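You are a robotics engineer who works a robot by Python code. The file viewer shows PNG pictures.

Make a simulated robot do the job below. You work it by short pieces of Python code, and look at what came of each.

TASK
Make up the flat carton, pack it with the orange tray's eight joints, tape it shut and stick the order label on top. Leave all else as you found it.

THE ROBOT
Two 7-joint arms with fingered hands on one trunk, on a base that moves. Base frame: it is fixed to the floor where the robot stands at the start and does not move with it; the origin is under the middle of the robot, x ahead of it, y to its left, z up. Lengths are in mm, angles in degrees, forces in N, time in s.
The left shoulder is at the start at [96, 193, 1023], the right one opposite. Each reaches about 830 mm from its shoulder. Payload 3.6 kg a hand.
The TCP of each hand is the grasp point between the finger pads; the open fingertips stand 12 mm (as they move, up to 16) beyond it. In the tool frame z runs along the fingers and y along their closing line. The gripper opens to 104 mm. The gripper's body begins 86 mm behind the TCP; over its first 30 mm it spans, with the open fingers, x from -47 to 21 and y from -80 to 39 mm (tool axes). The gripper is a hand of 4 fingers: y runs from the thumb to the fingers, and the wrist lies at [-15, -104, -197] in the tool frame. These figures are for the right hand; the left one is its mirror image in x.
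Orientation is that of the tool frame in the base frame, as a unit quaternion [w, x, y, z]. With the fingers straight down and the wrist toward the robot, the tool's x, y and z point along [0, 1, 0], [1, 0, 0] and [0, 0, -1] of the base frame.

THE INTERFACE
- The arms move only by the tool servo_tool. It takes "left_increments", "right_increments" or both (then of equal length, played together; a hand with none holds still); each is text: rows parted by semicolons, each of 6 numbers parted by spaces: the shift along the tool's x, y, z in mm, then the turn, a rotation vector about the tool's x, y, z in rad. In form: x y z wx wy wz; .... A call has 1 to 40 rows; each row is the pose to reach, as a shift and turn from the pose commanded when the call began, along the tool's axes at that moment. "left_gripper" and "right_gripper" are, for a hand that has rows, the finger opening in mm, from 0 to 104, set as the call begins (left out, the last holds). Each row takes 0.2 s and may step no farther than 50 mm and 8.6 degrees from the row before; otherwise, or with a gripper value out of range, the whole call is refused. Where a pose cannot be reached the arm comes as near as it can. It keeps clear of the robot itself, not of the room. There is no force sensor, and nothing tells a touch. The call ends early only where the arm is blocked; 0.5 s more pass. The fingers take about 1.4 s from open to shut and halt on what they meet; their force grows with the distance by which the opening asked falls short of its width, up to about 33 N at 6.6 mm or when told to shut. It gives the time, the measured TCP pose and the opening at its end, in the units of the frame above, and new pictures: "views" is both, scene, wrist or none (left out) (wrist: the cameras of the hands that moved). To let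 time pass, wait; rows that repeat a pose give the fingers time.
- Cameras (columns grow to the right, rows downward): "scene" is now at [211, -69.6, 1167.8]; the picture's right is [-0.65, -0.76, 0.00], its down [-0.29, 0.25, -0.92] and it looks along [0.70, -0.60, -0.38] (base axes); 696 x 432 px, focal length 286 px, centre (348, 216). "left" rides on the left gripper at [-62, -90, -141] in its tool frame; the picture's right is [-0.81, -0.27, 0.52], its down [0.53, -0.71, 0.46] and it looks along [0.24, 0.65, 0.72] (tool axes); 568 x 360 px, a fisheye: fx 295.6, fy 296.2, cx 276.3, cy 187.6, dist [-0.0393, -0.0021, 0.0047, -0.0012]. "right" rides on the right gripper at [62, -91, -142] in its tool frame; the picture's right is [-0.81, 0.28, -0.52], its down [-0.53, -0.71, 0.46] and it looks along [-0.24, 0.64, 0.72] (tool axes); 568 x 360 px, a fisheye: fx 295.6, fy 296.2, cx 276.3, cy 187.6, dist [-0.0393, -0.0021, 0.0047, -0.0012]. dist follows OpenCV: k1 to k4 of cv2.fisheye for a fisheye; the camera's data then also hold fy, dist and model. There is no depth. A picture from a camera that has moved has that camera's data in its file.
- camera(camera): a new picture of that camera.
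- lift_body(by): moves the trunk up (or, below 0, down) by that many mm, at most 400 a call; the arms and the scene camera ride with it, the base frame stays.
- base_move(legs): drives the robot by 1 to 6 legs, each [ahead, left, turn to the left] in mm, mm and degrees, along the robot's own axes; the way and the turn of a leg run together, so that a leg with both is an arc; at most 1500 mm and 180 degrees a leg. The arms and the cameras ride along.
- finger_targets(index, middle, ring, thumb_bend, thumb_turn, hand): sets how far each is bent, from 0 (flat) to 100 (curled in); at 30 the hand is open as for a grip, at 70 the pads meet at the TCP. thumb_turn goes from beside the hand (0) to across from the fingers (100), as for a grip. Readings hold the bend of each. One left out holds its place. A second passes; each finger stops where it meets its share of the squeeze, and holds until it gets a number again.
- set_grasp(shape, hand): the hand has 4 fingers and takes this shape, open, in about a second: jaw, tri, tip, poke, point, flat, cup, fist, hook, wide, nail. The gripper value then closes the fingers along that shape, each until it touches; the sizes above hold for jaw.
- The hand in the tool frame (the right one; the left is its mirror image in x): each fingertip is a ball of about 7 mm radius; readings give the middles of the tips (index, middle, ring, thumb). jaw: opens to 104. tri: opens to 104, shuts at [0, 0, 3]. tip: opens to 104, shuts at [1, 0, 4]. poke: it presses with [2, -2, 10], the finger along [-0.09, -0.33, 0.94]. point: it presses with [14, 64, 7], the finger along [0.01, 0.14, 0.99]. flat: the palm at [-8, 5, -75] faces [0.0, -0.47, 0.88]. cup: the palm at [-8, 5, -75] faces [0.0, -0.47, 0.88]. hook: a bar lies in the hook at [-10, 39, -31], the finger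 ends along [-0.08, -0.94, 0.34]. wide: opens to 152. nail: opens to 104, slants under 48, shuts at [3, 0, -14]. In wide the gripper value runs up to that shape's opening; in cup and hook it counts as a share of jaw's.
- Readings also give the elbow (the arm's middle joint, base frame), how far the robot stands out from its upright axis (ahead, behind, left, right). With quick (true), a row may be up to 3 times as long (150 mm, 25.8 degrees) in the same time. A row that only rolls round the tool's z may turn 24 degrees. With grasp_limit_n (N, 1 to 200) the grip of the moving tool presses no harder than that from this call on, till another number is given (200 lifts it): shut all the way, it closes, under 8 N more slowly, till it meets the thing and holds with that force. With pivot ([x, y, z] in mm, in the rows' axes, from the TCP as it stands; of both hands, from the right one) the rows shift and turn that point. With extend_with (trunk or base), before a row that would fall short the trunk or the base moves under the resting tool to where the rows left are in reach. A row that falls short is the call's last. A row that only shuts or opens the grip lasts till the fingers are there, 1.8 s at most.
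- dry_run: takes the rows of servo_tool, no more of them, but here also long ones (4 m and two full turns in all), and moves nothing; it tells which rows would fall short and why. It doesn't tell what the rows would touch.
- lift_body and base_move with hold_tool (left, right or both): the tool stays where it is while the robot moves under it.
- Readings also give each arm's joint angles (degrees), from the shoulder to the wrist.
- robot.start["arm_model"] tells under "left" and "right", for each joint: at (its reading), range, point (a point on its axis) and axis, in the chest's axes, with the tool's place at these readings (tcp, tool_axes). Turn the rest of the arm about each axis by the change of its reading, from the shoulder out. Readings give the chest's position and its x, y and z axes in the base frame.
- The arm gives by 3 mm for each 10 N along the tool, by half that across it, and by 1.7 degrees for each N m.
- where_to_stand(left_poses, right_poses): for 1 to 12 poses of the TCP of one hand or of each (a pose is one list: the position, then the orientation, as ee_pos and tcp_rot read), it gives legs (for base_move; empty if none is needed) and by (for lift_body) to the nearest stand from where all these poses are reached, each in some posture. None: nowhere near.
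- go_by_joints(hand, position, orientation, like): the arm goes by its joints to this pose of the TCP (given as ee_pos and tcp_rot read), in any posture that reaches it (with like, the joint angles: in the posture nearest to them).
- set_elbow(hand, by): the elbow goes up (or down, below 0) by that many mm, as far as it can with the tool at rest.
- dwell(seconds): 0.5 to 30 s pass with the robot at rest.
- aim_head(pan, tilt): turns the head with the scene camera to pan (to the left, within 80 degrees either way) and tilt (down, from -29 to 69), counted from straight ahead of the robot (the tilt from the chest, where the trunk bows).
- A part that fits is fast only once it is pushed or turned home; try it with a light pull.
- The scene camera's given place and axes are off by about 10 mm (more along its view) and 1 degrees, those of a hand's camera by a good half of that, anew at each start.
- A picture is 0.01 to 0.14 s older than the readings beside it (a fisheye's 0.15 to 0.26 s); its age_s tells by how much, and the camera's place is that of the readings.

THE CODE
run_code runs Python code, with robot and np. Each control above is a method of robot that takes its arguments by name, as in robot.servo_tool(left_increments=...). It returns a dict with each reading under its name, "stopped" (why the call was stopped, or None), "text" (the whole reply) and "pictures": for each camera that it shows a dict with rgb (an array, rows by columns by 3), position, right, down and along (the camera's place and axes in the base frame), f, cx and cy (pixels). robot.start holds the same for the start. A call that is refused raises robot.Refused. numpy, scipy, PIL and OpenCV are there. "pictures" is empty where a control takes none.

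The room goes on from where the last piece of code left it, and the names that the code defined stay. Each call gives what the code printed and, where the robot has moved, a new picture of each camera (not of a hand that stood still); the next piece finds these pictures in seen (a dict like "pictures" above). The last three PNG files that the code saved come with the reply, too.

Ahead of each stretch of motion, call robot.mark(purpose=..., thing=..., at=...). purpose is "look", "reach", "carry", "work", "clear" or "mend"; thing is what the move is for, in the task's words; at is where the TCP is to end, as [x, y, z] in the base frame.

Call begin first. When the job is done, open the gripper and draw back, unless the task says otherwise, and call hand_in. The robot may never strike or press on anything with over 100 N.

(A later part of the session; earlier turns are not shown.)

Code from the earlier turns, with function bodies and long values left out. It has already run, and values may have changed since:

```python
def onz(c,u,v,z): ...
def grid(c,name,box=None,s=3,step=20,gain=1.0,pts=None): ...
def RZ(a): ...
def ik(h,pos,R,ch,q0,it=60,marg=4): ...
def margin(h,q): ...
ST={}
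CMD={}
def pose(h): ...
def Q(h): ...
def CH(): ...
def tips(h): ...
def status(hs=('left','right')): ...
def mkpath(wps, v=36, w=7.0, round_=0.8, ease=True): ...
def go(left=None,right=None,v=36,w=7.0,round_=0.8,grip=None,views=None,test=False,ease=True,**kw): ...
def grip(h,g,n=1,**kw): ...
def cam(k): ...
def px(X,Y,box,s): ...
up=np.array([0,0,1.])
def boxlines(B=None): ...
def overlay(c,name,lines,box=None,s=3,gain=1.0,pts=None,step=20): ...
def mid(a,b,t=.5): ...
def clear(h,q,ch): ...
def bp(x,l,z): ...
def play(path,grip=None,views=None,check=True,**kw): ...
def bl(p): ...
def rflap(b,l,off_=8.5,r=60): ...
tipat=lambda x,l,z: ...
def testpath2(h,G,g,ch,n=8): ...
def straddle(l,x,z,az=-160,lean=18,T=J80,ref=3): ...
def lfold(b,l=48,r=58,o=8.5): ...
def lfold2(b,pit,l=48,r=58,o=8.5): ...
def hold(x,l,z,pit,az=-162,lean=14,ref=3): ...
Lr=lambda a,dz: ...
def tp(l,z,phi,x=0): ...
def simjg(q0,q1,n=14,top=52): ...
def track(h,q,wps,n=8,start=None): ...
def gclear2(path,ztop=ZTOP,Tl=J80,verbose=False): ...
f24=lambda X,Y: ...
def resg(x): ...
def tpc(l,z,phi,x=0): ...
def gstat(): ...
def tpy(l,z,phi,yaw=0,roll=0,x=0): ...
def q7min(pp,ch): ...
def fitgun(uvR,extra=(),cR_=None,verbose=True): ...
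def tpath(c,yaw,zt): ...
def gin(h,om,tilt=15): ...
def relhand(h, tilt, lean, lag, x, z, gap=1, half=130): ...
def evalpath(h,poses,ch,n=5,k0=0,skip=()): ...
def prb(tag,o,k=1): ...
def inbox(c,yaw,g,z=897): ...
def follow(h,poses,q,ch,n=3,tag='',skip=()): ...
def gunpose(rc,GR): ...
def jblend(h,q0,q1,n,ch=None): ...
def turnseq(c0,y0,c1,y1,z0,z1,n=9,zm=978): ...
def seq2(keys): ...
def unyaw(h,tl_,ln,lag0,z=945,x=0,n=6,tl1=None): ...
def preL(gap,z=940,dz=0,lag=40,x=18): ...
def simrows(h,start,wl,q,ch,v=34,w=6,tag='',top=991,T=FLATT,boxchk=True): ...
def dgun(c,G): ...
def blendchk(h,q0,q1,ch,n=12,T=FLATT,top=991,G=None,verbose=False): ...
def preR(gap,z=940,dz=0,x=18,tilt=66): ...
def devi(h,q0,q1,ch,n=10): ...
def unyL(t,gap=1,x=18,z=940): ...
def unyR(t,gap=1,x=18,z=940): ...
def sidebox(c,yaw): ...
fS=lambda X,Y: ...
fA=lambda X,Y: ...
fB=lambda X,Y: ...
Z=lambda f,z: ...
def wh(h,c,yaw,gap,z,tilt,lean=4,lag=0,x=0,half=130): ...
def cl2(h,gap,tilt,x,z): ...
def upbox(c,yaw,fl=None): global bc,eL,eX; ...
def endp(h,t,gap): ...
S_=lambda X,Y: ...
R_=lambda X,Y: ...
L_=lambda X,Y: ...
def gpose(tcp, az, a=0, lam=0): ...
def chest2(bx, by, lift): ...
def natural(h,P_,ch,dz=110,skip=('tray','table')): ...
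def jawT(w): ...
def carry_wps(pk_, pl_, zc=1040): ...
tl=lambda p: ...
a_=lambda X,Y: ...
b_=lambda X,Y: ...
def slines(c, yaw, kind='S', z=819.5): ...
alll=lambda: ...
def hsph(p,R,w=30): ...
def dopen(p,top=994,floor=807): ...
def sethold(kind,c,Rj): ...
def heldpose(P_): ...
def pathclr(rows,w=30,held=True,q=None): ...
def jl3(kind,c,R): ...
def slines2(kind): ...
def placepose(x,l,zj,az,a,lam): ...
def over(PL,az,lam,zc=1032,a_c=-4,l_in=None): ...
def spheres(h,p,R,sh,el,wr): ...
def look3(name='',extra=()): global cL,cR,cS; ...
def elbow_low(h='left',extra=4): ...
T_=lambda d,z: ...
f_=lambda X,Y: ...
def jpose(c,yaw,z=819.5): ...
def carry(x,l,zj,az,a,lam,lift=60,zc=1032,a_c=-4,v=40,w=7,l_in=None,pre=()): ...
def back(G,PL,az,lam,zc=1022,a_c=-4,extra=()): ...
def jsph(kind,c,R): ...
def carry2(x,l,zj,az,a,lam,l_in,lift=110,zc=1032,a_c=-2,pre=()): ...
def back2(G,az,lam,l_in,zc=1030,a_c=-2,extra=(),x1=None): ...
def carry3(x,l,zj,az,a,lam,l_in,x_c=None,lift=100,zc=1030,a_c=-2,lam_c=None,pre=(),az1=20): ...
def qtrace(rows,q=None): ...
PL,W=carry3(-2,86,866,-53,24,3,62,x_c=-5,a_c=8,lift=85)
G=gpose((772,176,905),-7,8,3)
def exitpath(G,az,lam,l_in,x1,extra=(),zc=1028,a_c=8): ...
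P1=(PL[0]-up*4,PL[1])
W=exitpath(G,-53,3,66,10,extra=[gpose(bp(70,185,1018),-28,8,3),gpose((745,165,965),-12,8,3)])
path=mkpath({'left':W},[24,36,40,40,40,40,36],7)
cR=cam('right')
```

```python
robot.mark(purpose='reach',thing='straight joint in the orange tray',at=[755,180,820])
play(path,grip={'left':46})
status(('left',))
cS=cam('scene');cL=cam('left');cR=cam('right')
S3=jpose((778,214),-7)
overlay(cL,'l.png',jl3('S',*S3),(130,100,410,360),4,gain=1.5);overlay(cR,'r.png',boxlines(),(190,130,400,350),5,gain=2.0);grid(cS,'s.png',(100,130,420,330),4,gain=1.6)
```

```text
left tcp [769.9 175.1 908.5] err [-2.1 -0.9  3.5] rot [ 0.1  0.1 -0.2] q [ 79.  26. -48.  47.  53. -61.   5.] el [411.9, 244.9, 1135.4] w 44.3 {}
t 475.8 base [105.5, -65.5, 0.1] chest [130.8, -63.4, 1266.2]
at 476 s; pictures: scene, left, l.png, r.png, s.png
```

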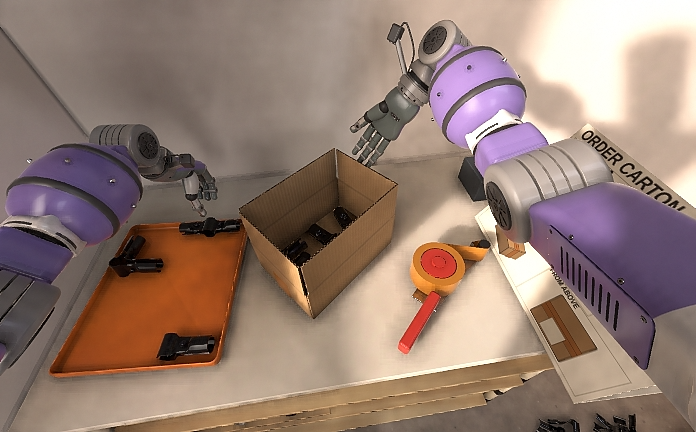

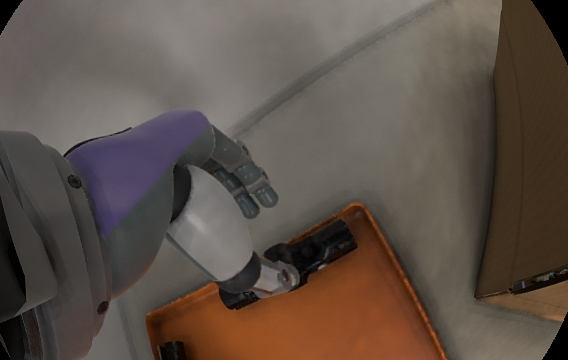

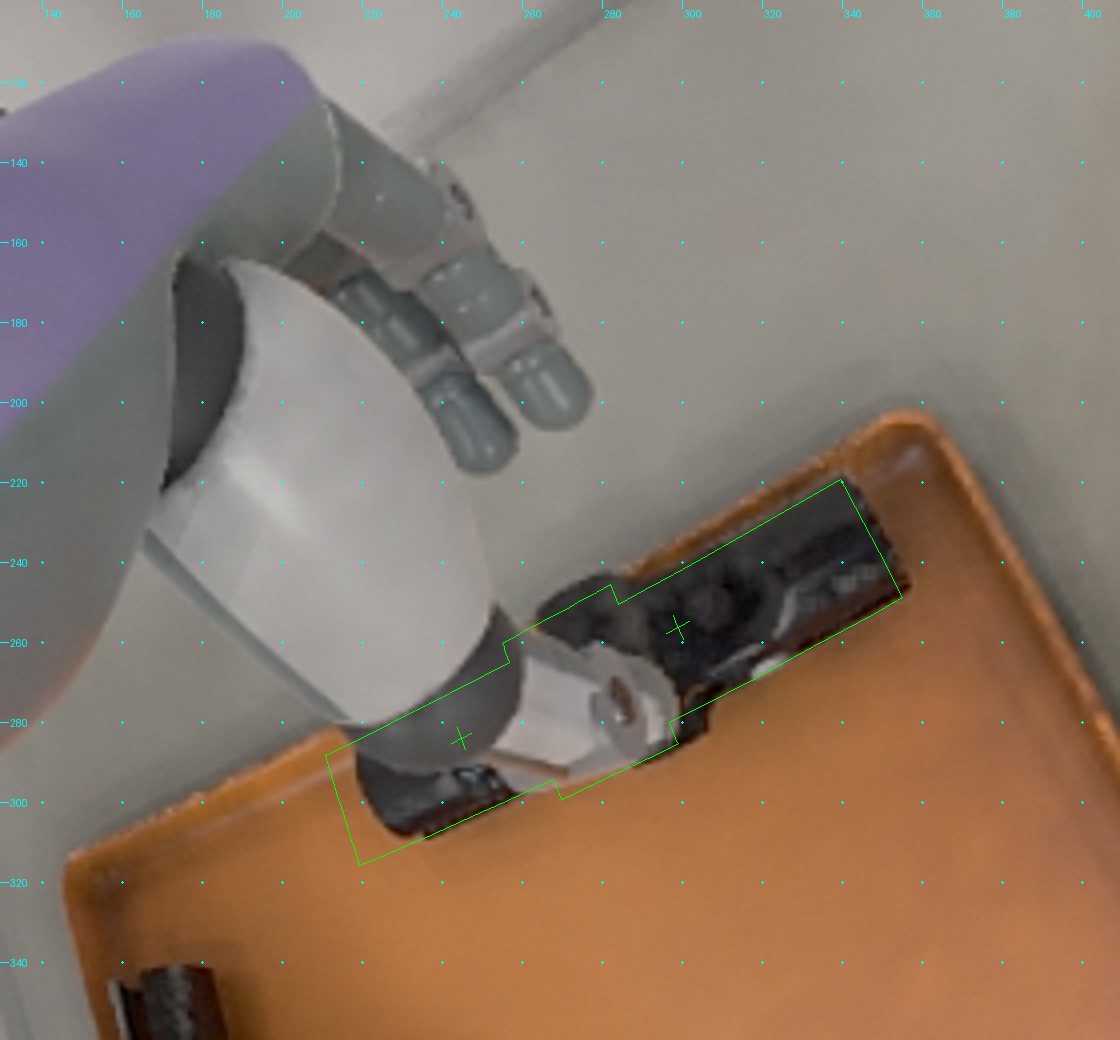

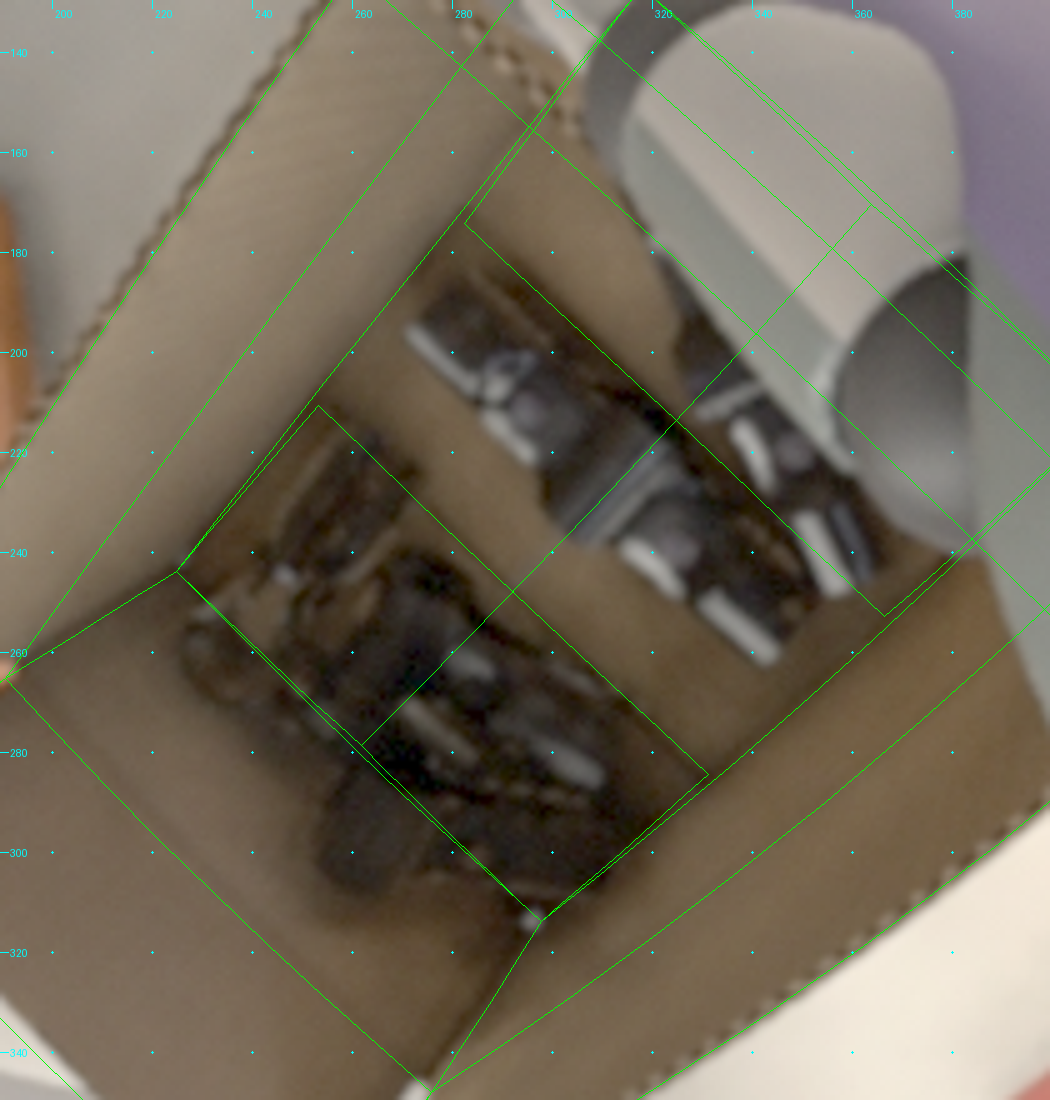

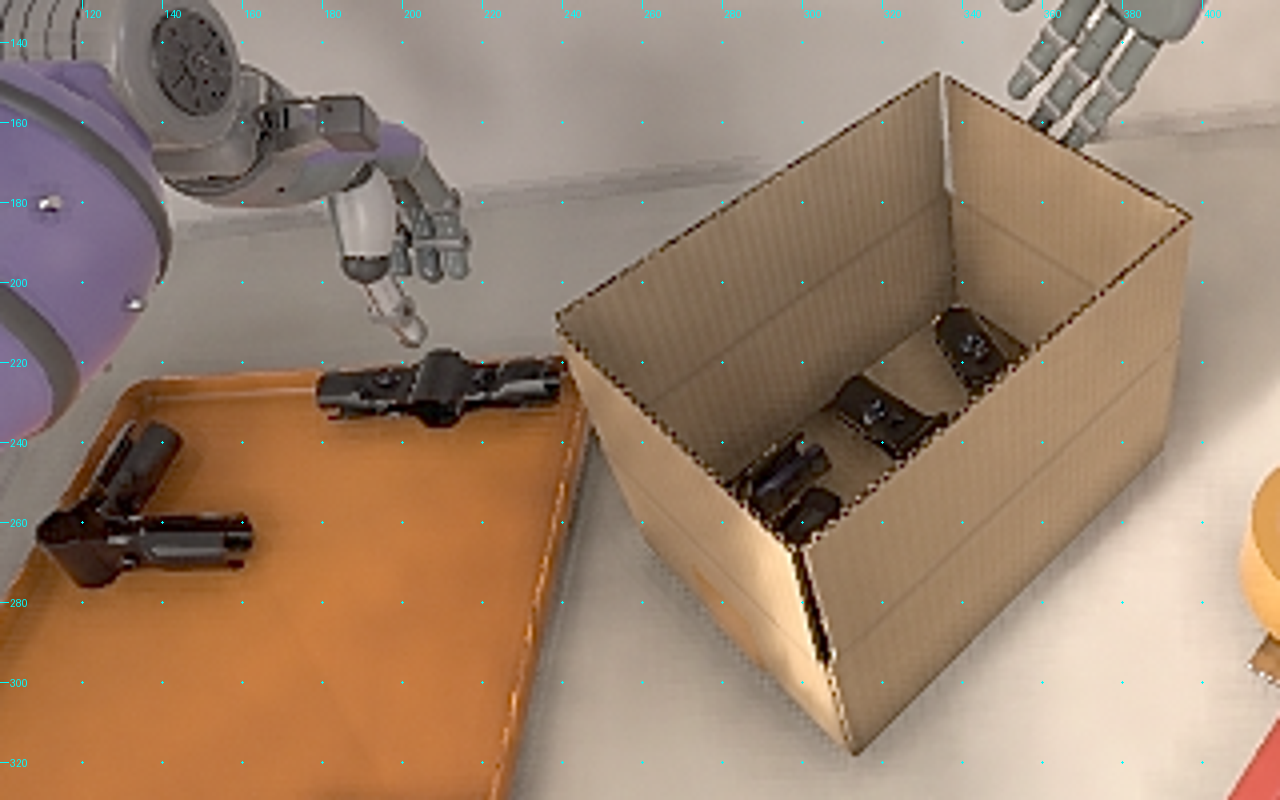

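```python
B=(130,100);s=4
for n,(X,Y,z) in dict(a=(845,476,822),b=(910,588,822),bolt=(712,603,838),far=(385,825,822),rim=(740,505,818),rim2=(300,742,818),rimc=(905,412,818),rimc2=(72,860,818)).items():
    print(n,np.round(onz(cL,*px(X,Y,B,s),z),1))
S3=jpose((777.5,210),-7);ex=S3[1][:,0]
pg=S3[0]+S3[1]@[0,-47,0]
A_=gpose(pg+up*14,-7,8,3);B_=gpose(pg-ex*32+up*13,-7,8,3);C_=gpose(pg-ex*29-up*1.5,-7,8,3)
path=mkpath({'left':[(A_[0]+up*25,A_[1]),A_,B_,C_]},[26,16,13,10],7,round_=0.35)
for P_ in path['left']: print(np.round(P_[0]-pg))
robot.mark(purpose='reach',thing='straight joint in the orange tray',at=[float(x) for x in C_[0]])
play(path,grip={'left':54})
status(('left',));print(tips('left'))
cL=cam('left');overlay(cL,'l.png',jl3('S',S3[0]-ex*29,S3[1]),(130,100,410,360),4,gain=1.5)
```

```text
a [783.6 134.8 822. ]
b [752.9 137.4 822. ]
bolt [771.7 173.5 838. ]
far [776.5 278.1 822. ]
rim [795.1 159.  818. ]
rim2 [811.5 294.9 818. ]
rimc [788.8 114.8 818. ]
rimc2 [821.4 397.3 818. ]
[ 0. 11. 80.]
[ 0.  7. 64.]
[ 0.  1. 41.]
[ 0.  0. 25.]
[-4.  0. 14.]
[-15.   2.  14.]
[-27.   3.  13.]
[-31.   4.   7.]
[-29.   4.   1.]
[-29.   4.  -2.]
left tcp [751.1 163.1 835.1] err [ 8.1 -3.8 17.1] rot [-0.4 -2.2 -0.5] q [ 71.  26. -50.  48.  52. -50.   7.] el [393.5, 239.6, 1099.6] w 52.0 {'tray': (45, 'palm')}
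t 478.3 base [105.5, -65.5, 0.1] chest [128.0, -65.5, 1265.9]
[[779.3 153.9 828.5]
 [784.1 169.9 827.7]
 [787.8 184.9 829.1]
 [716.5 167.6 836.1]]
at 478 s; pictures: scene, left, l.png
```

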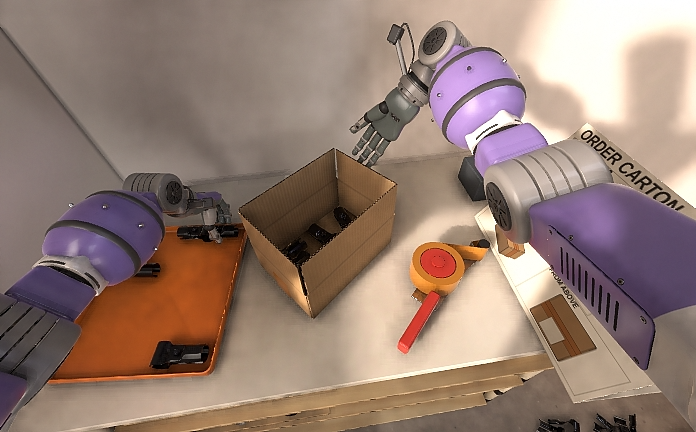

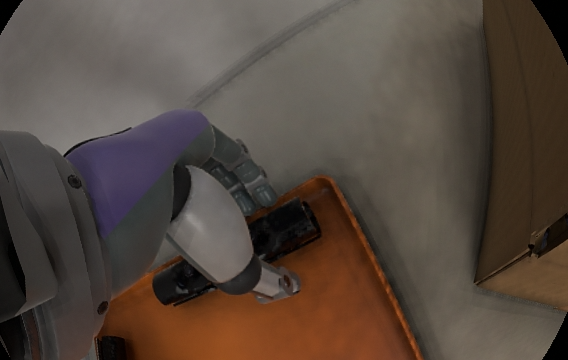

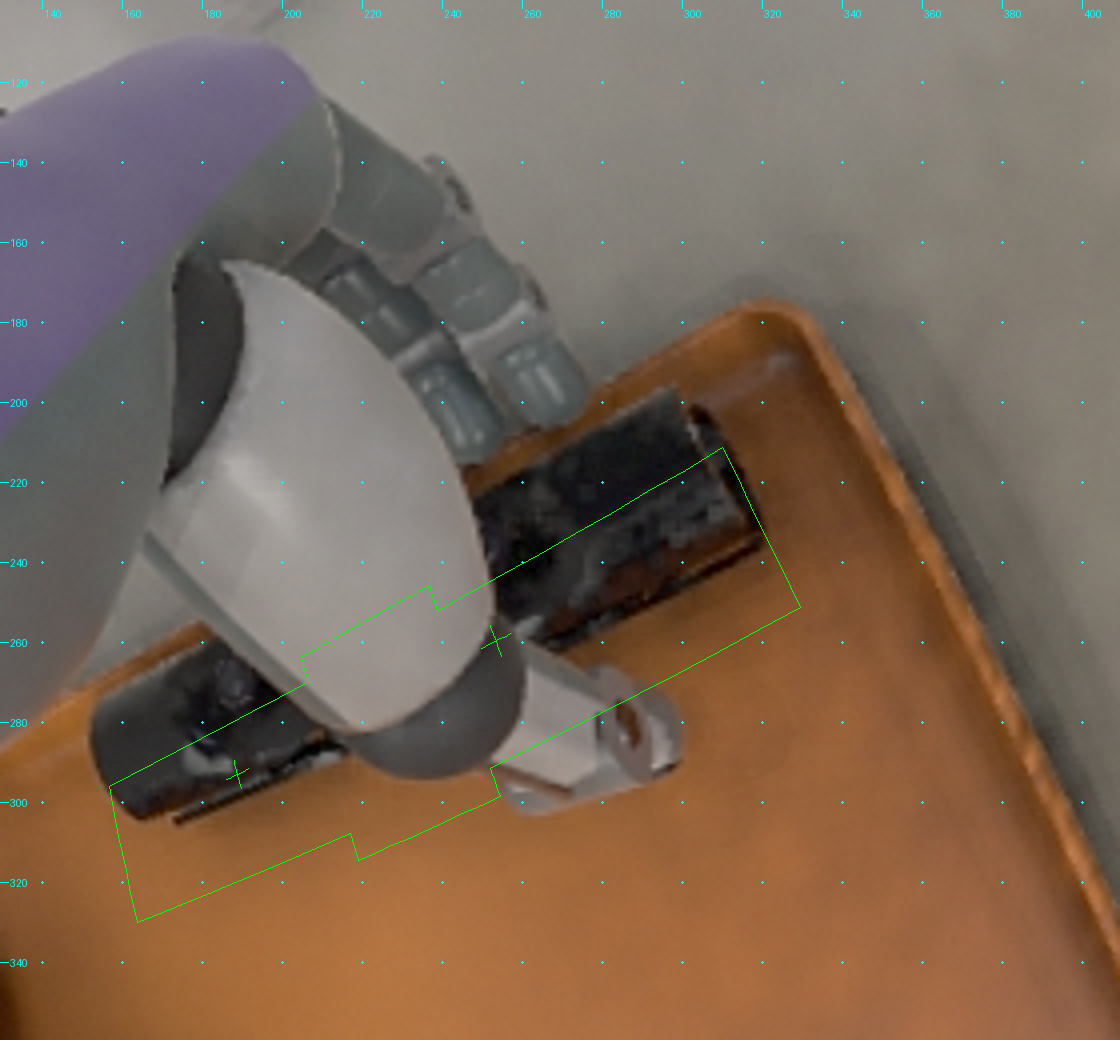

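```python
p=pose('left')[0]
P1=(np.r_[p[0]+2,p[1],840.],C_[1])
robot.mark(purpose='mend',thing='straight joint in the orange tray',at=[float(x) for x in P1[0]])
play({'left':[P1]})
status(('left',));print(tips('left'))
cL=cam('left');cS=cam('scene');grid(cL,'l.png',(130,100,410,360),4,gain=1.5);grid(cS,'s.png',(20,160,280,400),4,gain=1.4)
```

```text
left tcp [755.5 160.2 844.9] err [ 2.4 -2.9  4.9] rot [ 0.  -0.2 -0.3] q [ 73.  24. -50.  46.  52. -54.   6.] el [400.2, 236.0, 1106.2] w 53.7 {'tray': (54, 'palm')}
t 479.2 base [105.4, -65.5, 0.1] chest [130.0, -64.0, 1265.2]
[[788.6 149.4 837.1]
 [789.8 166.3 835.2]
 [791.9 182.2 837.9]
 [721.  164.5 847.1]]
at 479 s; pictures: scene, left, l.png, s.png
```

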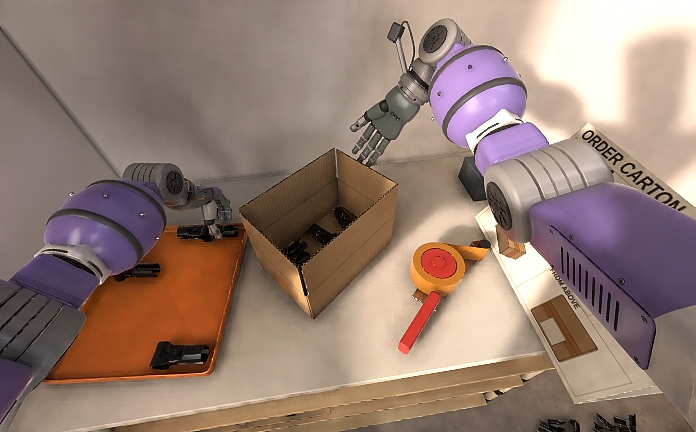

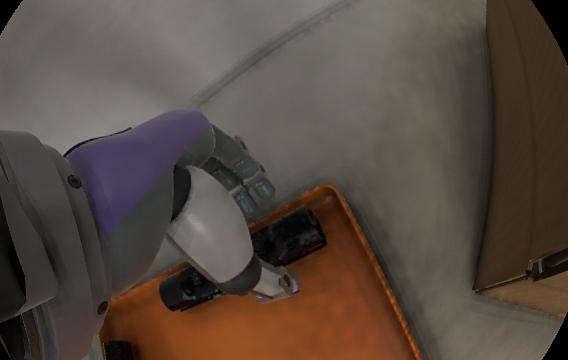

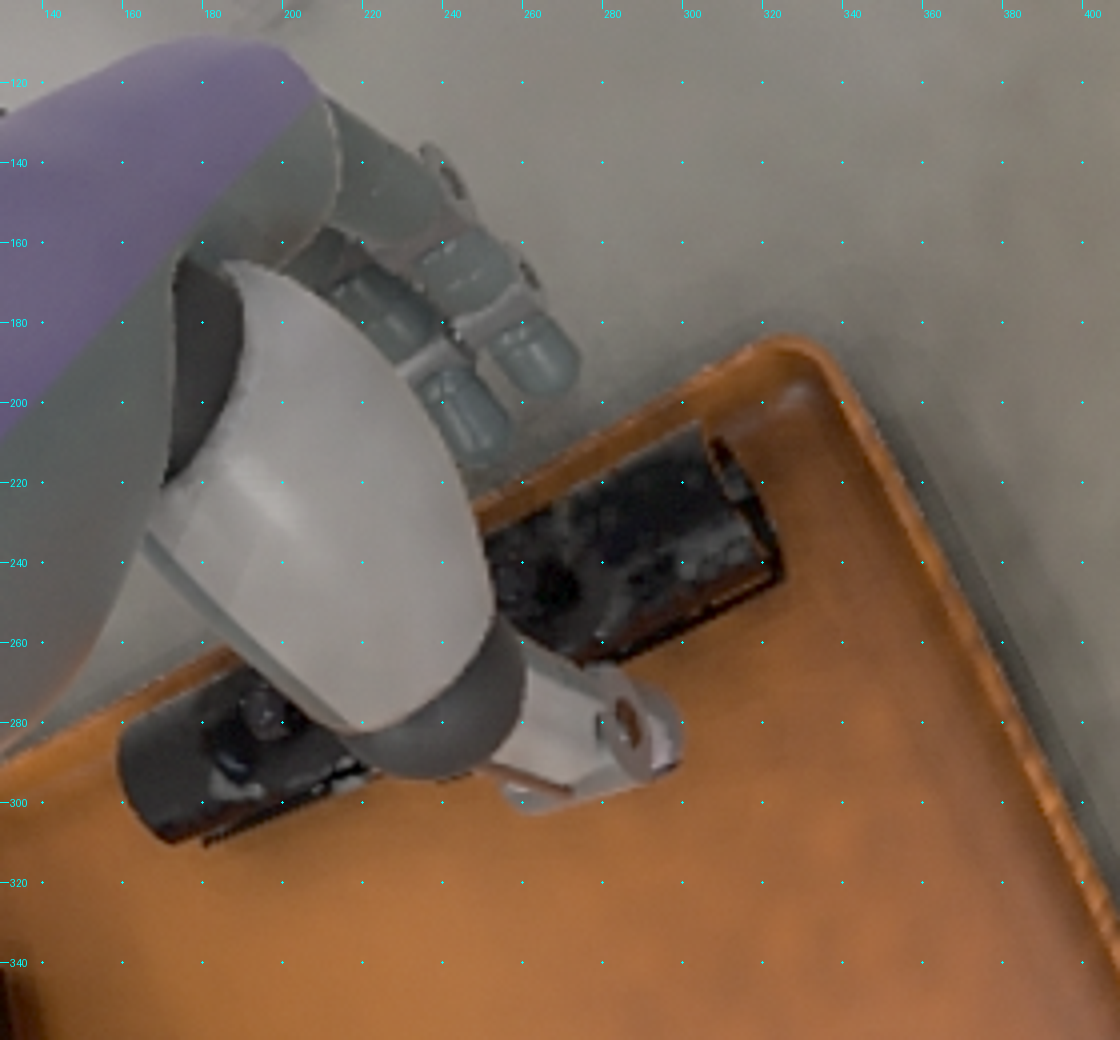

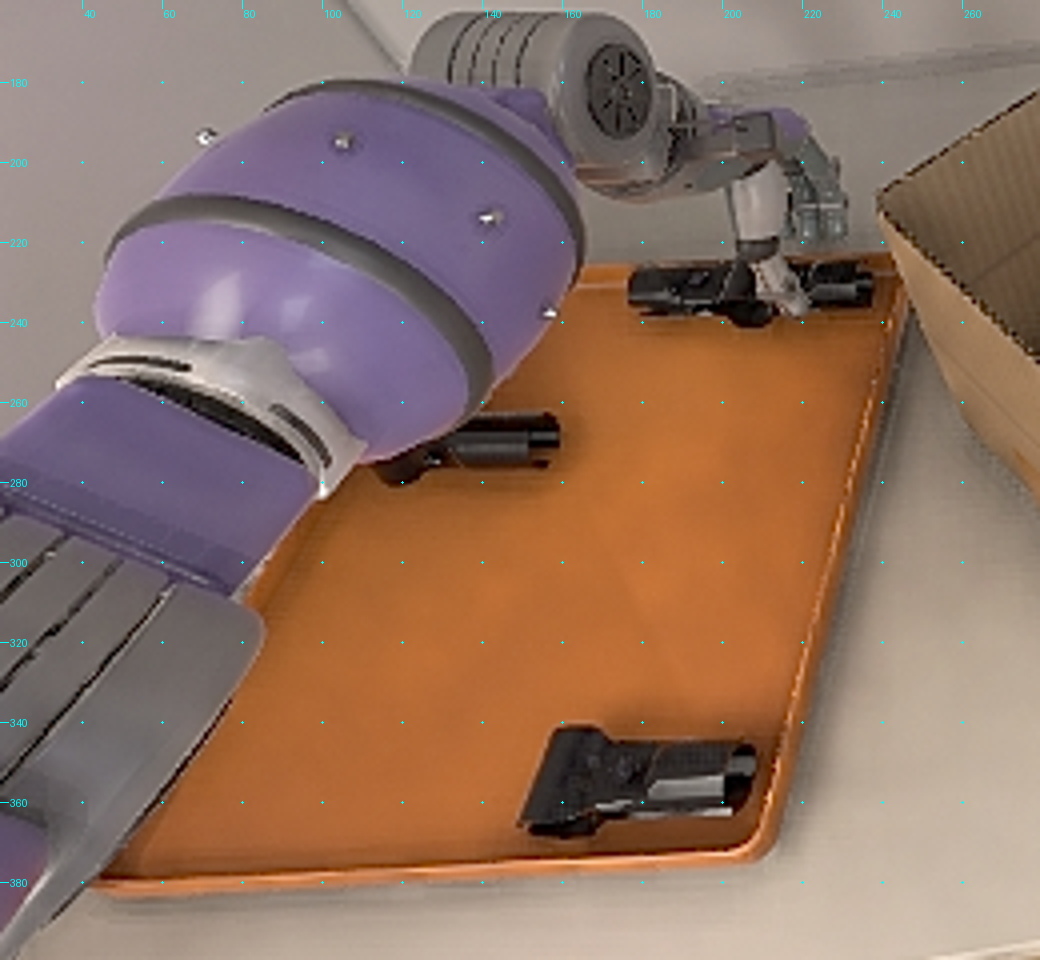

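```python
B=(130,100);s=4
for n,(X,Y,z) in dict(a=(700,422,825),b=(785,580,818),bolt2=(262,708,838),farA=(120,735,822),farB=(205,845,818),rim=(600,440,821),rim2=(150,692,821),rimc=(790,340,821),rimr=(1050,800,821)).items():
    print(n,np.round(onz(cL,*px(X,Y,B,s),z),1))
B=(20,160);s=4
for n,(X,Y,z) in dict(fr=(765,848,821),fl=(100,882,821),br=(905,258,821),T1e=(752,765,822),T1bolt=(622,768,838)).items():
    print(n,np.round(onz(cS,*px(X,Y,B,s),z),1))
S3=jpose((762.5,208),-7.5);overlay(cL,'l.png',jl3('S',*S3),(130,100,410,360),4,gain=1.5)
```

```text
a [766.9 134.7 825. ]
b [736.  138.4 818. ]
bolt2 [765.6 231.8 838. ]
farA [790.3 283.7 822. ]
farB [757.4 273.3 818. ]
rim [778.6 152.4 821. ]
rim2 [795.3 271.5 821. ]
rimc [771.2 113.2 821. ]
rimr [678.3 122.4 821. ]
fr [427.7 154.  821. ]
fl [467.8 440.9 821. ]
br [766.  112.4 821. ]
T1e [464.4 164.3 822. ]
T1bolt [467.8 214.9 838. ]
at 479 s; pictures: l.png
```

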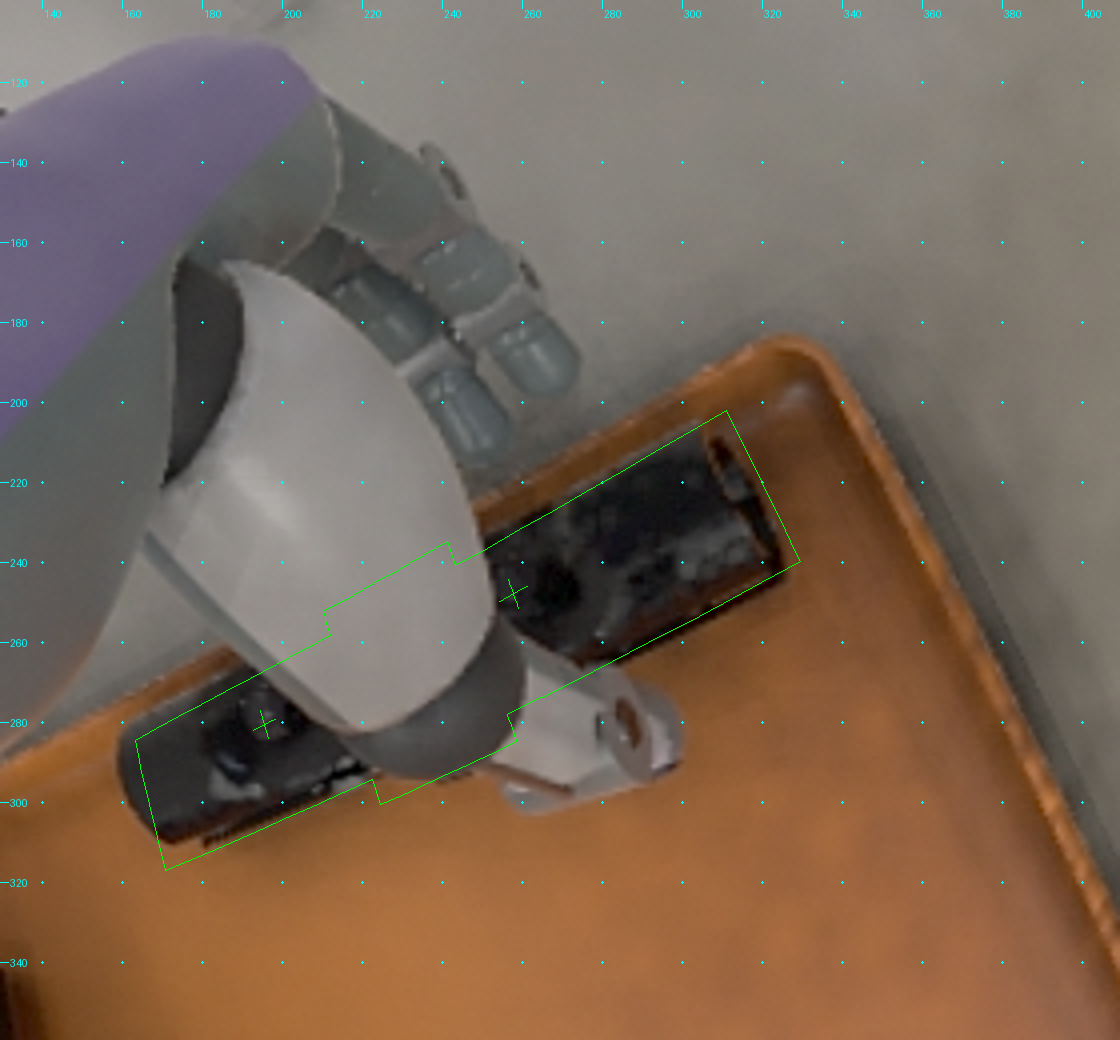

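```python
S3=jpose((762,209),-8);ex=S3[1][:,0]
p0=CMD['left'][0];R_=CMD['left'][1]
B_=(np.r_[(p0-ex*36)[:2],836.5]+[0,1.5,0],R_)
path=mkpath({'left':[(np.r_[(p0-ex*6)[:2],837],R_),B_]},[12,14],7,round_=0.3)
robot.mark(purpose='reach',thing='straight joint in the orange tray',at=[float(x) for x in B_[0]])
play(path)
status(('left',));print(tips('left'))
cL=cam('left');overlay(cL,'l.png',jl3('S',S3[0]-ex*24,S3[1]),(130,100,410,360),4,gain=1.5)
```

```text
left tcp [718.7 168.  839.1] err [ 1.2 -1.6  2.6] rot [ 0.2 -0.4 -0.4] q [ 66.  32. -50.  62.  49. -56.  14.] el [367.6, 272.7, 1087.8] w 53.8 {'tray': (50, 'palm')}
t 480.6 base [105.5, -65.5, 0.1] chest [130.0, -64.1, 1265.3]
[[751.8 157.2 831.4]
 [753.1 174.1 829.5]
 [757.7 190.7 832.5]
 [684.2 172.4 841.2]]
at 481 s; pictures: scene, left, l.png
```

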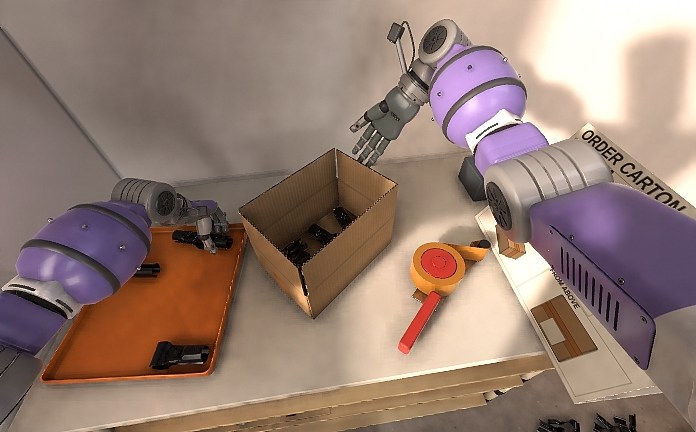

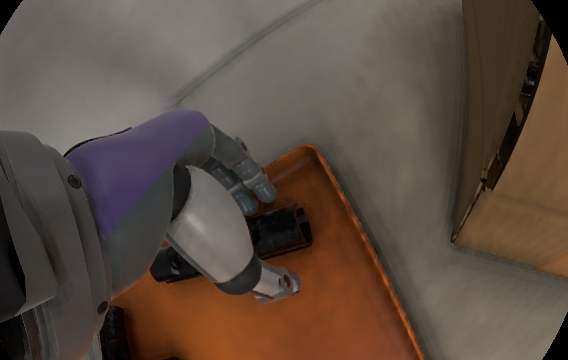

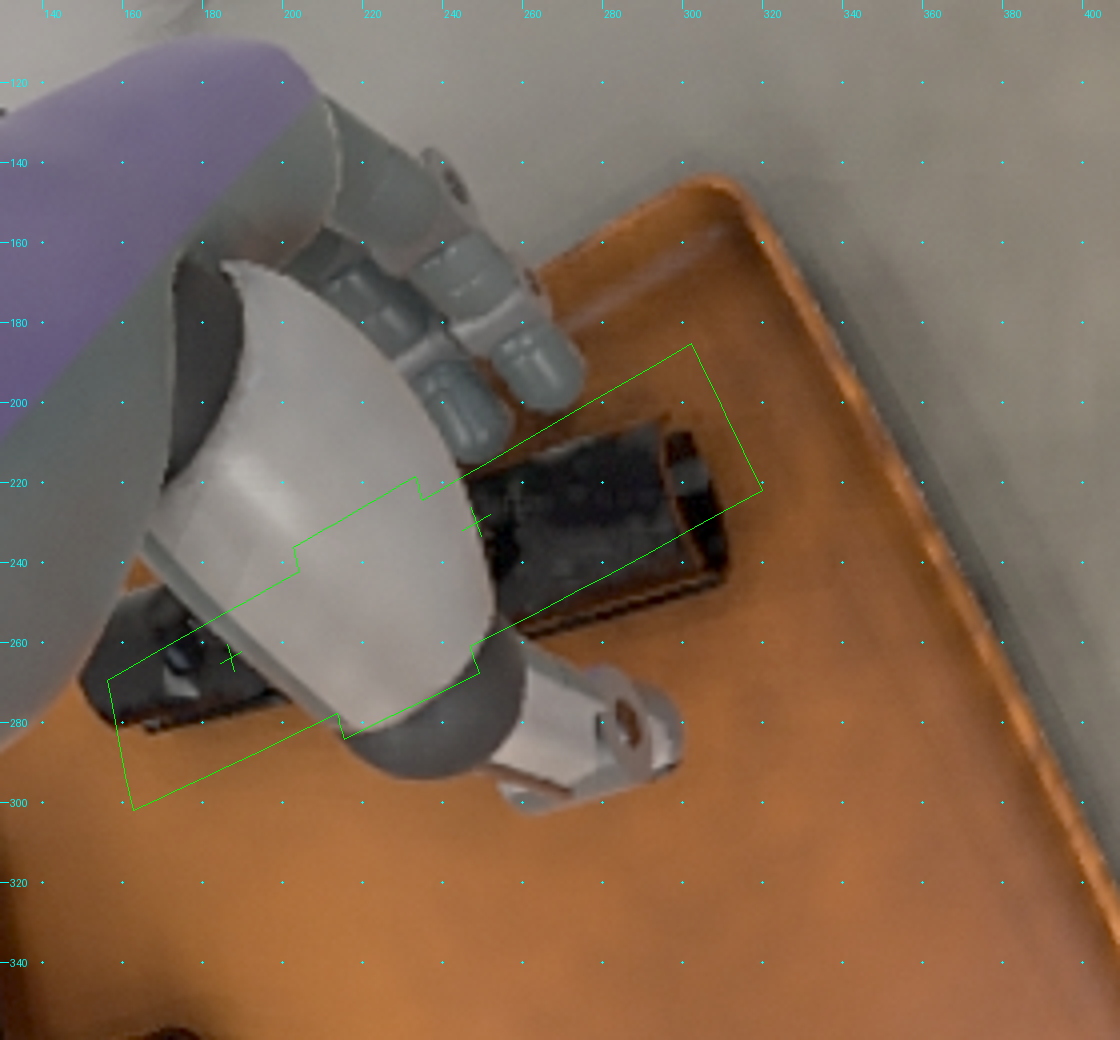

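```python
B=(130,100);s=4
a=onz(cL,*px(665,418,B,s),825);b=onz(cL,*px(727,578,B,s),818);f=onz(cL,*px(150,731,B,s),818);print(a,b,f)
d=f-b;yaw=np.degrees(np.arctan2(-d[0],d[1]));print(yaw)
S3=jpose(((a+b)/2+RZ(yaw)@[0,74,0])[:2],yaw);print(S3[0])
overlay(cL,'l.png',jl3('S',*S3),(130,100,410,360),4,gain=1.5)
pg=S3[0]+S3[1]@[0,-46,0];print(pg)
G=gpose(pg+[-0.5,1,-2.5],yaw,8,3)
path=go(left=[((G[0]+CMD['left'][0])/2+up*6+ex*2,mid(CMD['left'],G,.7)[1]),G],v=12,test=True)
```

```text
[731.3 145.2 825. ] [703.2 152.2 818. ] [747.8 279.1 818. ]
-19.369026067603453
[741.8 218.5 819.5]
[726.5 175.1 819.5]
pred left 5 rows err 0.4 marg 46 q [ 69.  28. -50.  48.  61. -52. -12.] {'tray': (28, 'palm', 4)}
dry: every row is in reach
left fingertips at the last pose, as now bent (base frame): [[756.0, 157.0, 811.0], [761.0, 174.0, 810.0], [769.0, 189.0, 813.0], [693.0, 187.0, 821.0]]
at 481 s; pictures: scene, l.png
```

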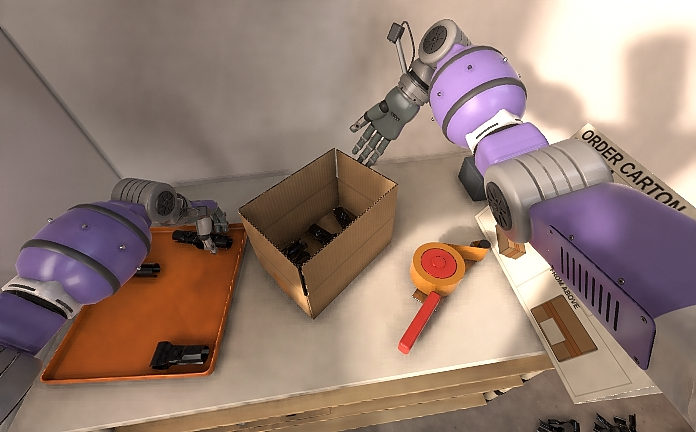

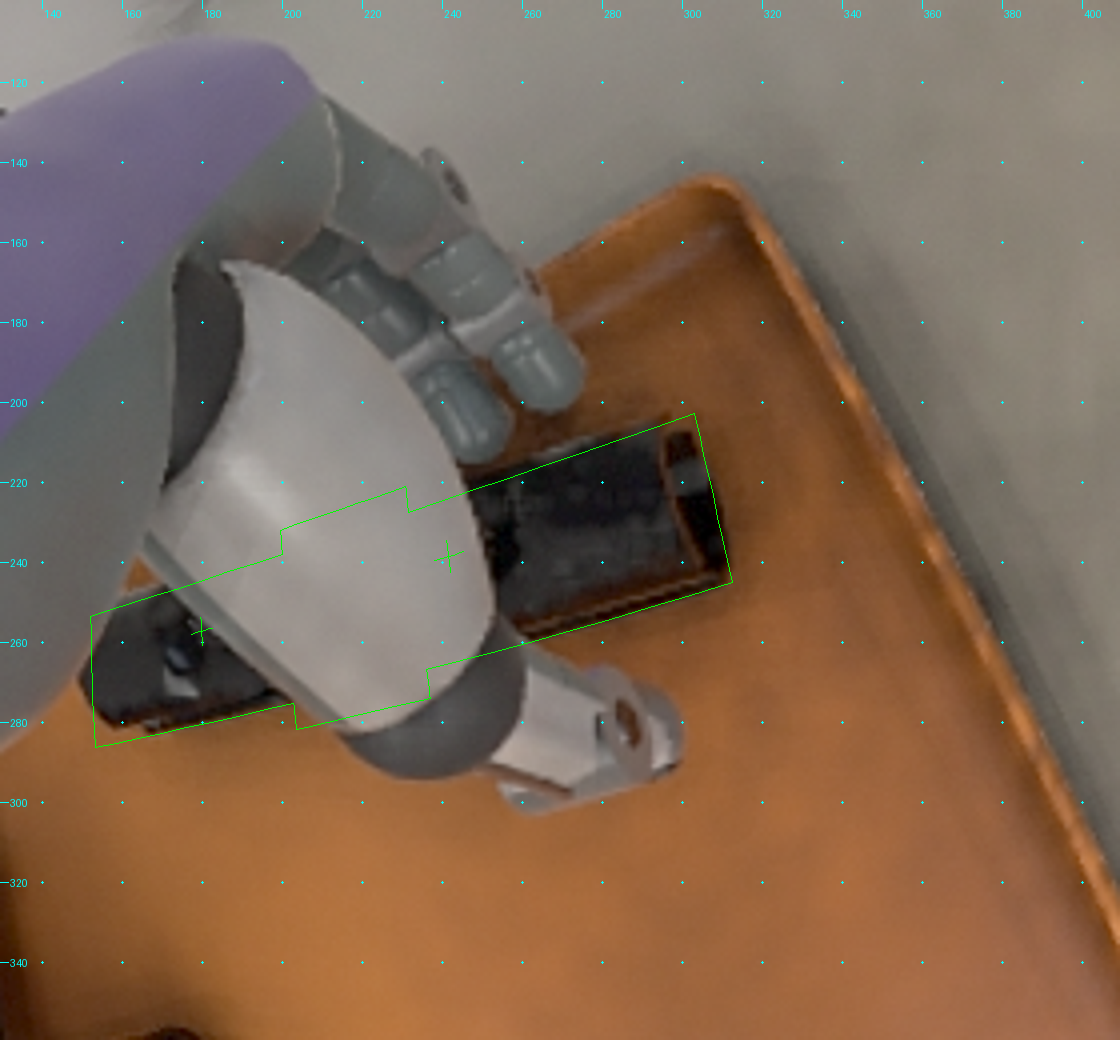

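```python
G=gpose(pg+[-3.5,1.5,-2],yaw,8,3)
robot.mark(purpose='reach',thing='straight joint in the orange tray',at=[float(x) for x in G[0]])
go(left=[((G[0]+CMD['left'][0])/2+up*5+ex*1.5,mid(CMD['left'],G,.75)[1]),G],v=12)
print(pose('left')[0],tips('left'))
e=pose('left')[0]-G[0]
if abs(e[2])<5:
    grip('left',0,n=3,grasp_limit_n=28)
status(('left',));print(tips('left'))
cL=cam('left');overlay(cL,'l.png',jl3('S',*S3),(130,100,410,360),4,gain=1.5)
```

```text
[723.6 177.3 819.8] [[753.7 159.7 812.1]
 [757.5 176.5 811.1]
 [764.5 191.4 813.5]
 [690.8 188.9 822. ]]
left tcp [723.9 177.1 819.3] err [0.9 0.5 1.8] rot [ 0.1 -0.5 -0.3] q [ 68.  29. -49.  51.  60. -52. -10.] el [377.8, 263.8, 1088.4] w 24.7 {'tray': (31, 'palm')}
t 484.2 base [105.5, -65.5, 0.1] chest [130.1, -64.1, 1265.3]
[[739.9 164.7 812.6]
 [747.  180.  812.9]
 [757.8 194.8 814.4]
 [705.3 183.1 820.2]]
at 484 s; pictures: scene, left, l.png
```

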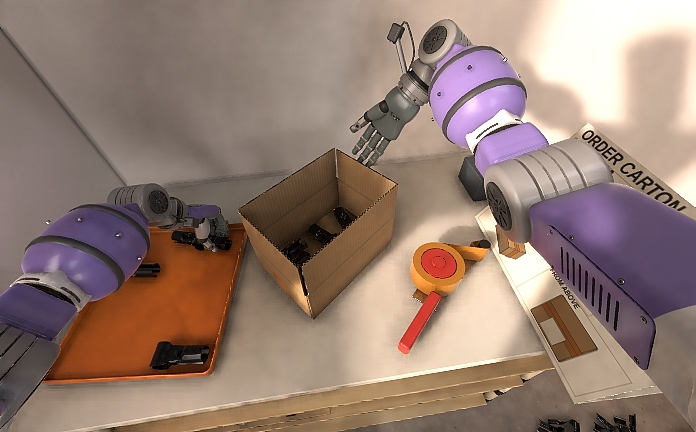

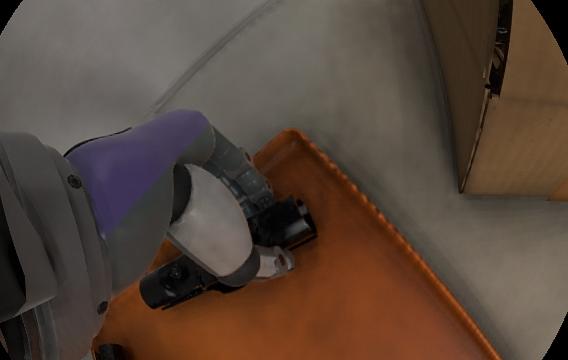

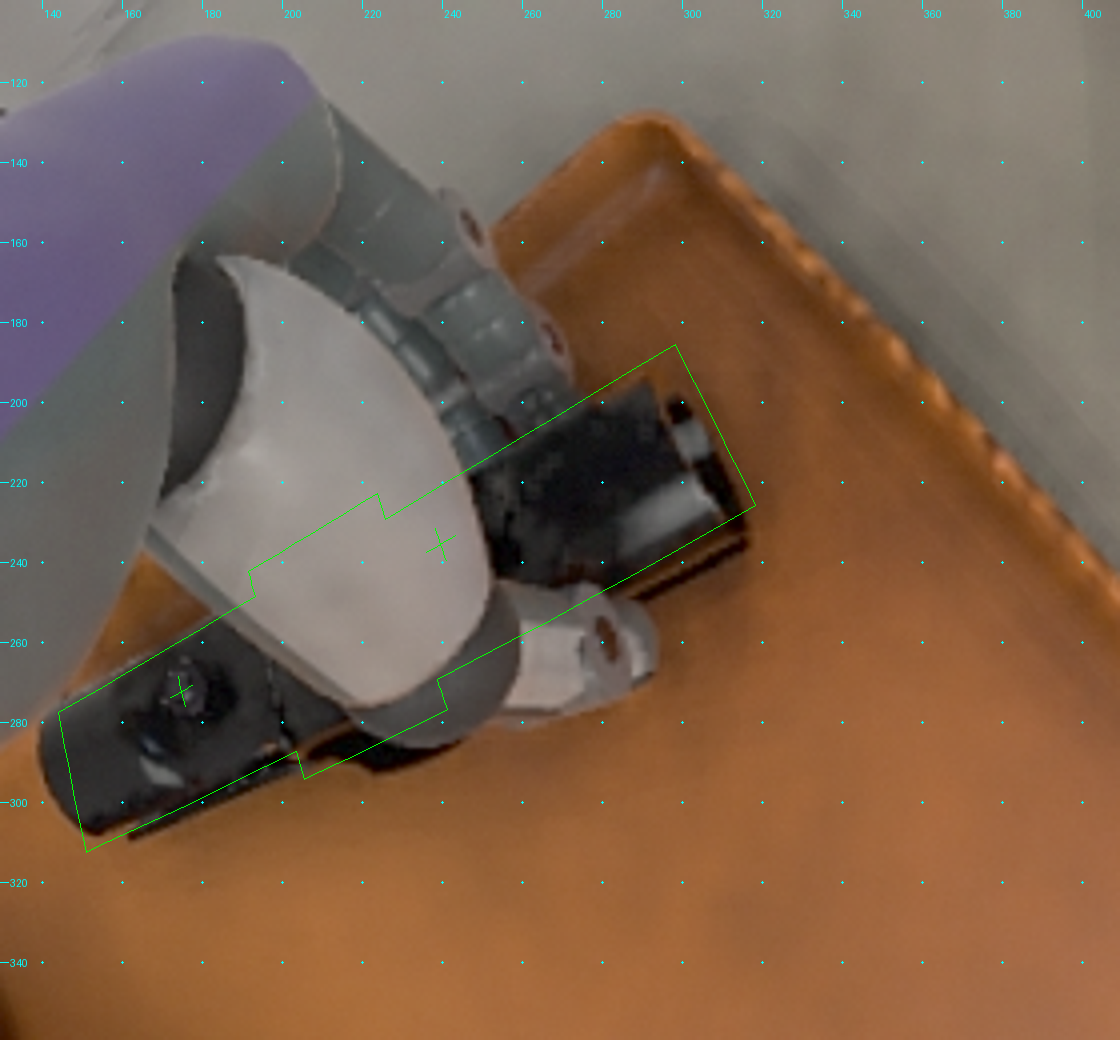

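```python
sethold('S',S3[0]+[-1,0.5,0],RZ(-20.5))
for a,lam in((14,5),(18,5),(18,2)):
    PL,W=carry3(1,24,860,-53,a,lam,35,x_c=-40,a_c=8,lift=75,lam_c=3,pre=[gpose((660,160,975),-27,8,3)],zc=1036)
    W[2]=gpose(bp(0,190,1030),-38,8,3)
    path=mkpath({'left':W},[30,36,38,38,38,34,30,18],7);print(a,lam,bl(PL[0]));pathclr(path['left'],34)
    c,R=heldpose(PL);print([ (bl(c+R@np.array(v))) for v in((0,-76.5,0),(0,76.5,0),(21.5,0,0),(-21.5,0,0))])
qtrace(path['left'])
```

```text
14 5 [-44.  26. 862.]
22 rows marg 24 {'hand': (20, 'h30', 21), 'arm': (29, 'fore', 21), 'right': (118, 18), 'joint': (5, 'j', 15), 'lwall': (72, 'fore', 9), 'sill': (98, 'fore', 8)} [ 70.  16. -64.  77.  57. -70.  -1.]
[array([-75.,  26., 863.]), array([ 77.,  22., 857.]), array([  0.,   3., 858.]), array([  2.,  45., 862.])]
18 5 [-44.  27. 862.]
22 rows marg 24 {'hand': (24, 'h30', 21), 'arm': (28, 'fore', 21), 'right': (114, 18), 'joint': (6, 'j', 15), 'lwall': (72, 'fore', 9), 'sill': (98, 'fore', 8)} [ 72.  13. -66.  74.  58. -73.  -1.]
[array([-75.,  26., 863.]), array([ 77.,  22., 857.]), array([  0.,   3., 856.]), array([  2.,  45., 864.])]
18 2 [-44.  27. 860.]
22 rows marg 24 {'hand': (19, 'h30', 21), 'arm': (27, 'fore', 21), 'right': (115, 18), 'joint': (6, 'j', 15), 'lwall': (72, 'fore', 9), 'sill': (98, 'fore', 8)} [ 72.  14. -67.  76.  55. -73.   1.]
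[array([-75.,  26., 859.]), array([ 77.,  22., 861.]), array([  0.,   3., 856.]), array([  2.,  45., 864.])]
[216. 161. 825.] [ 69.  29. -49.  51.  61. -53. -10.] 49 163 160
[216. 161. 846.] [ 69.  31. -49.  55.  60. -56.  -7.] 53 154 154
[215. 162. 876.] [ 70.  33. -49.  60.  60. -60.  -4.] 55 143 149
[206. 166. 904.] [ 71.  37. -49.  68.  60. -64.  -1.] 51 128 138
[187. 174. 932.] [ 70.  41. -48.  77.  62. -68.   1.] 47 111 124
[166. 182. 959.] [ 70.  44. -47.  85.  64. -72.   3.] 43 96 114
[139. 186. 980.] [ 70.  47. -46.  93.  65. -75.   6.] 40 85 107
[104. 188. 993.] [ 69.  49. -46. 101.  65. -77.  10.] 38 78 101
[  69.  188. 1006.] [ 68.  50. -46. 109.  66. -79.  14.] 35 74 98
[  34.  189. 1018.] [ 68.  50. -46. 116.  66. -81.  17.] 28 72 98
[   2.  182. 1028.] [ 70.  48. -47. 120.  67. -84.  20.] 24 79 104
[ -23.  159. 1034.] [ 72.  43. -49. 120.  66. -86.  20.] 24 99 122
[ -37.  127. 1035.] [ 75.  37. -52. 116.  65. -88.  18.] 27 129 151
[ -40.   91. 1029.] [ 78.  30. -55. 107.  64. -88.  15.] 27 163 188
[ -40.   57. 1019.] [ 81.  23. -58.  98.  64. -88.  11.] 27 197 224
[-41.  40. 997.] [ 81.  19. -60.  91.  62. -87.   8.] 28 217 240
[-41.  37. 965.] [ 79.  18. -62.  88.  60. -85.   7.] 30 224 241
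[-42.  34. 933.] [ 77.  17. -64.  85.  58. -82.   5.] 33 231 241
[-43.  32. 903.] [ 75.  16. -65.  81.  57. -79.   4.] 36 238 240
[-44.  29. 878.] [ 73.  15. -66.  78.  55. -75.   2.] 38 244 241
[-44.  27. 864.] [ 72.  14. -67.  76.  55. -74.   1.] 37 248 242
[-44.  27. 860.] [ 72.  14. -67.  76.  55. -73.   1.] 37 249 243
at 484 s; pictures: none, as the robot has not moved
```

```python
PL,W=carry3(0,24,860,-53,16,4,35,x_c=-44,a_c=8,lift=75,lam_c=3,pre=[gpose((655,155,985),-27,8,3)],zc=1036)
W[2]=gpose(bp(0,190,1030),-38,8,3)
robot.mark(purpose='carry',thing='straight joint into the carton',at=[float(x) for x in PL[0]])
go(left=W[:2],v=[30,38])
status(('left',))
L=jl3('S',*heldpose(pose('left')))
cL=cam('left');cS=cam('scene');overlay(cL,'l.png',L,(130,100,410,360),4,gain=1.5);overlay(cS,'s.png',L,(100,100,320,300),5,gain=1.4)
```

```text
left tcp [655.3 154.4 987.8] err [ 0.3 -0.6  2.8] rot [-0.3 -0.3  0.1] q [ 71.  47. -46.  92.  65. -74.   6.] el [344.6, 341.1, 1139.0] w 24.1 {}
t 486.2 base [105.5, -65.5, 0.1] chest [129.2, -63.7, 1267.6]
at 486 s; pictures: scene, left, l.png, s.png
```

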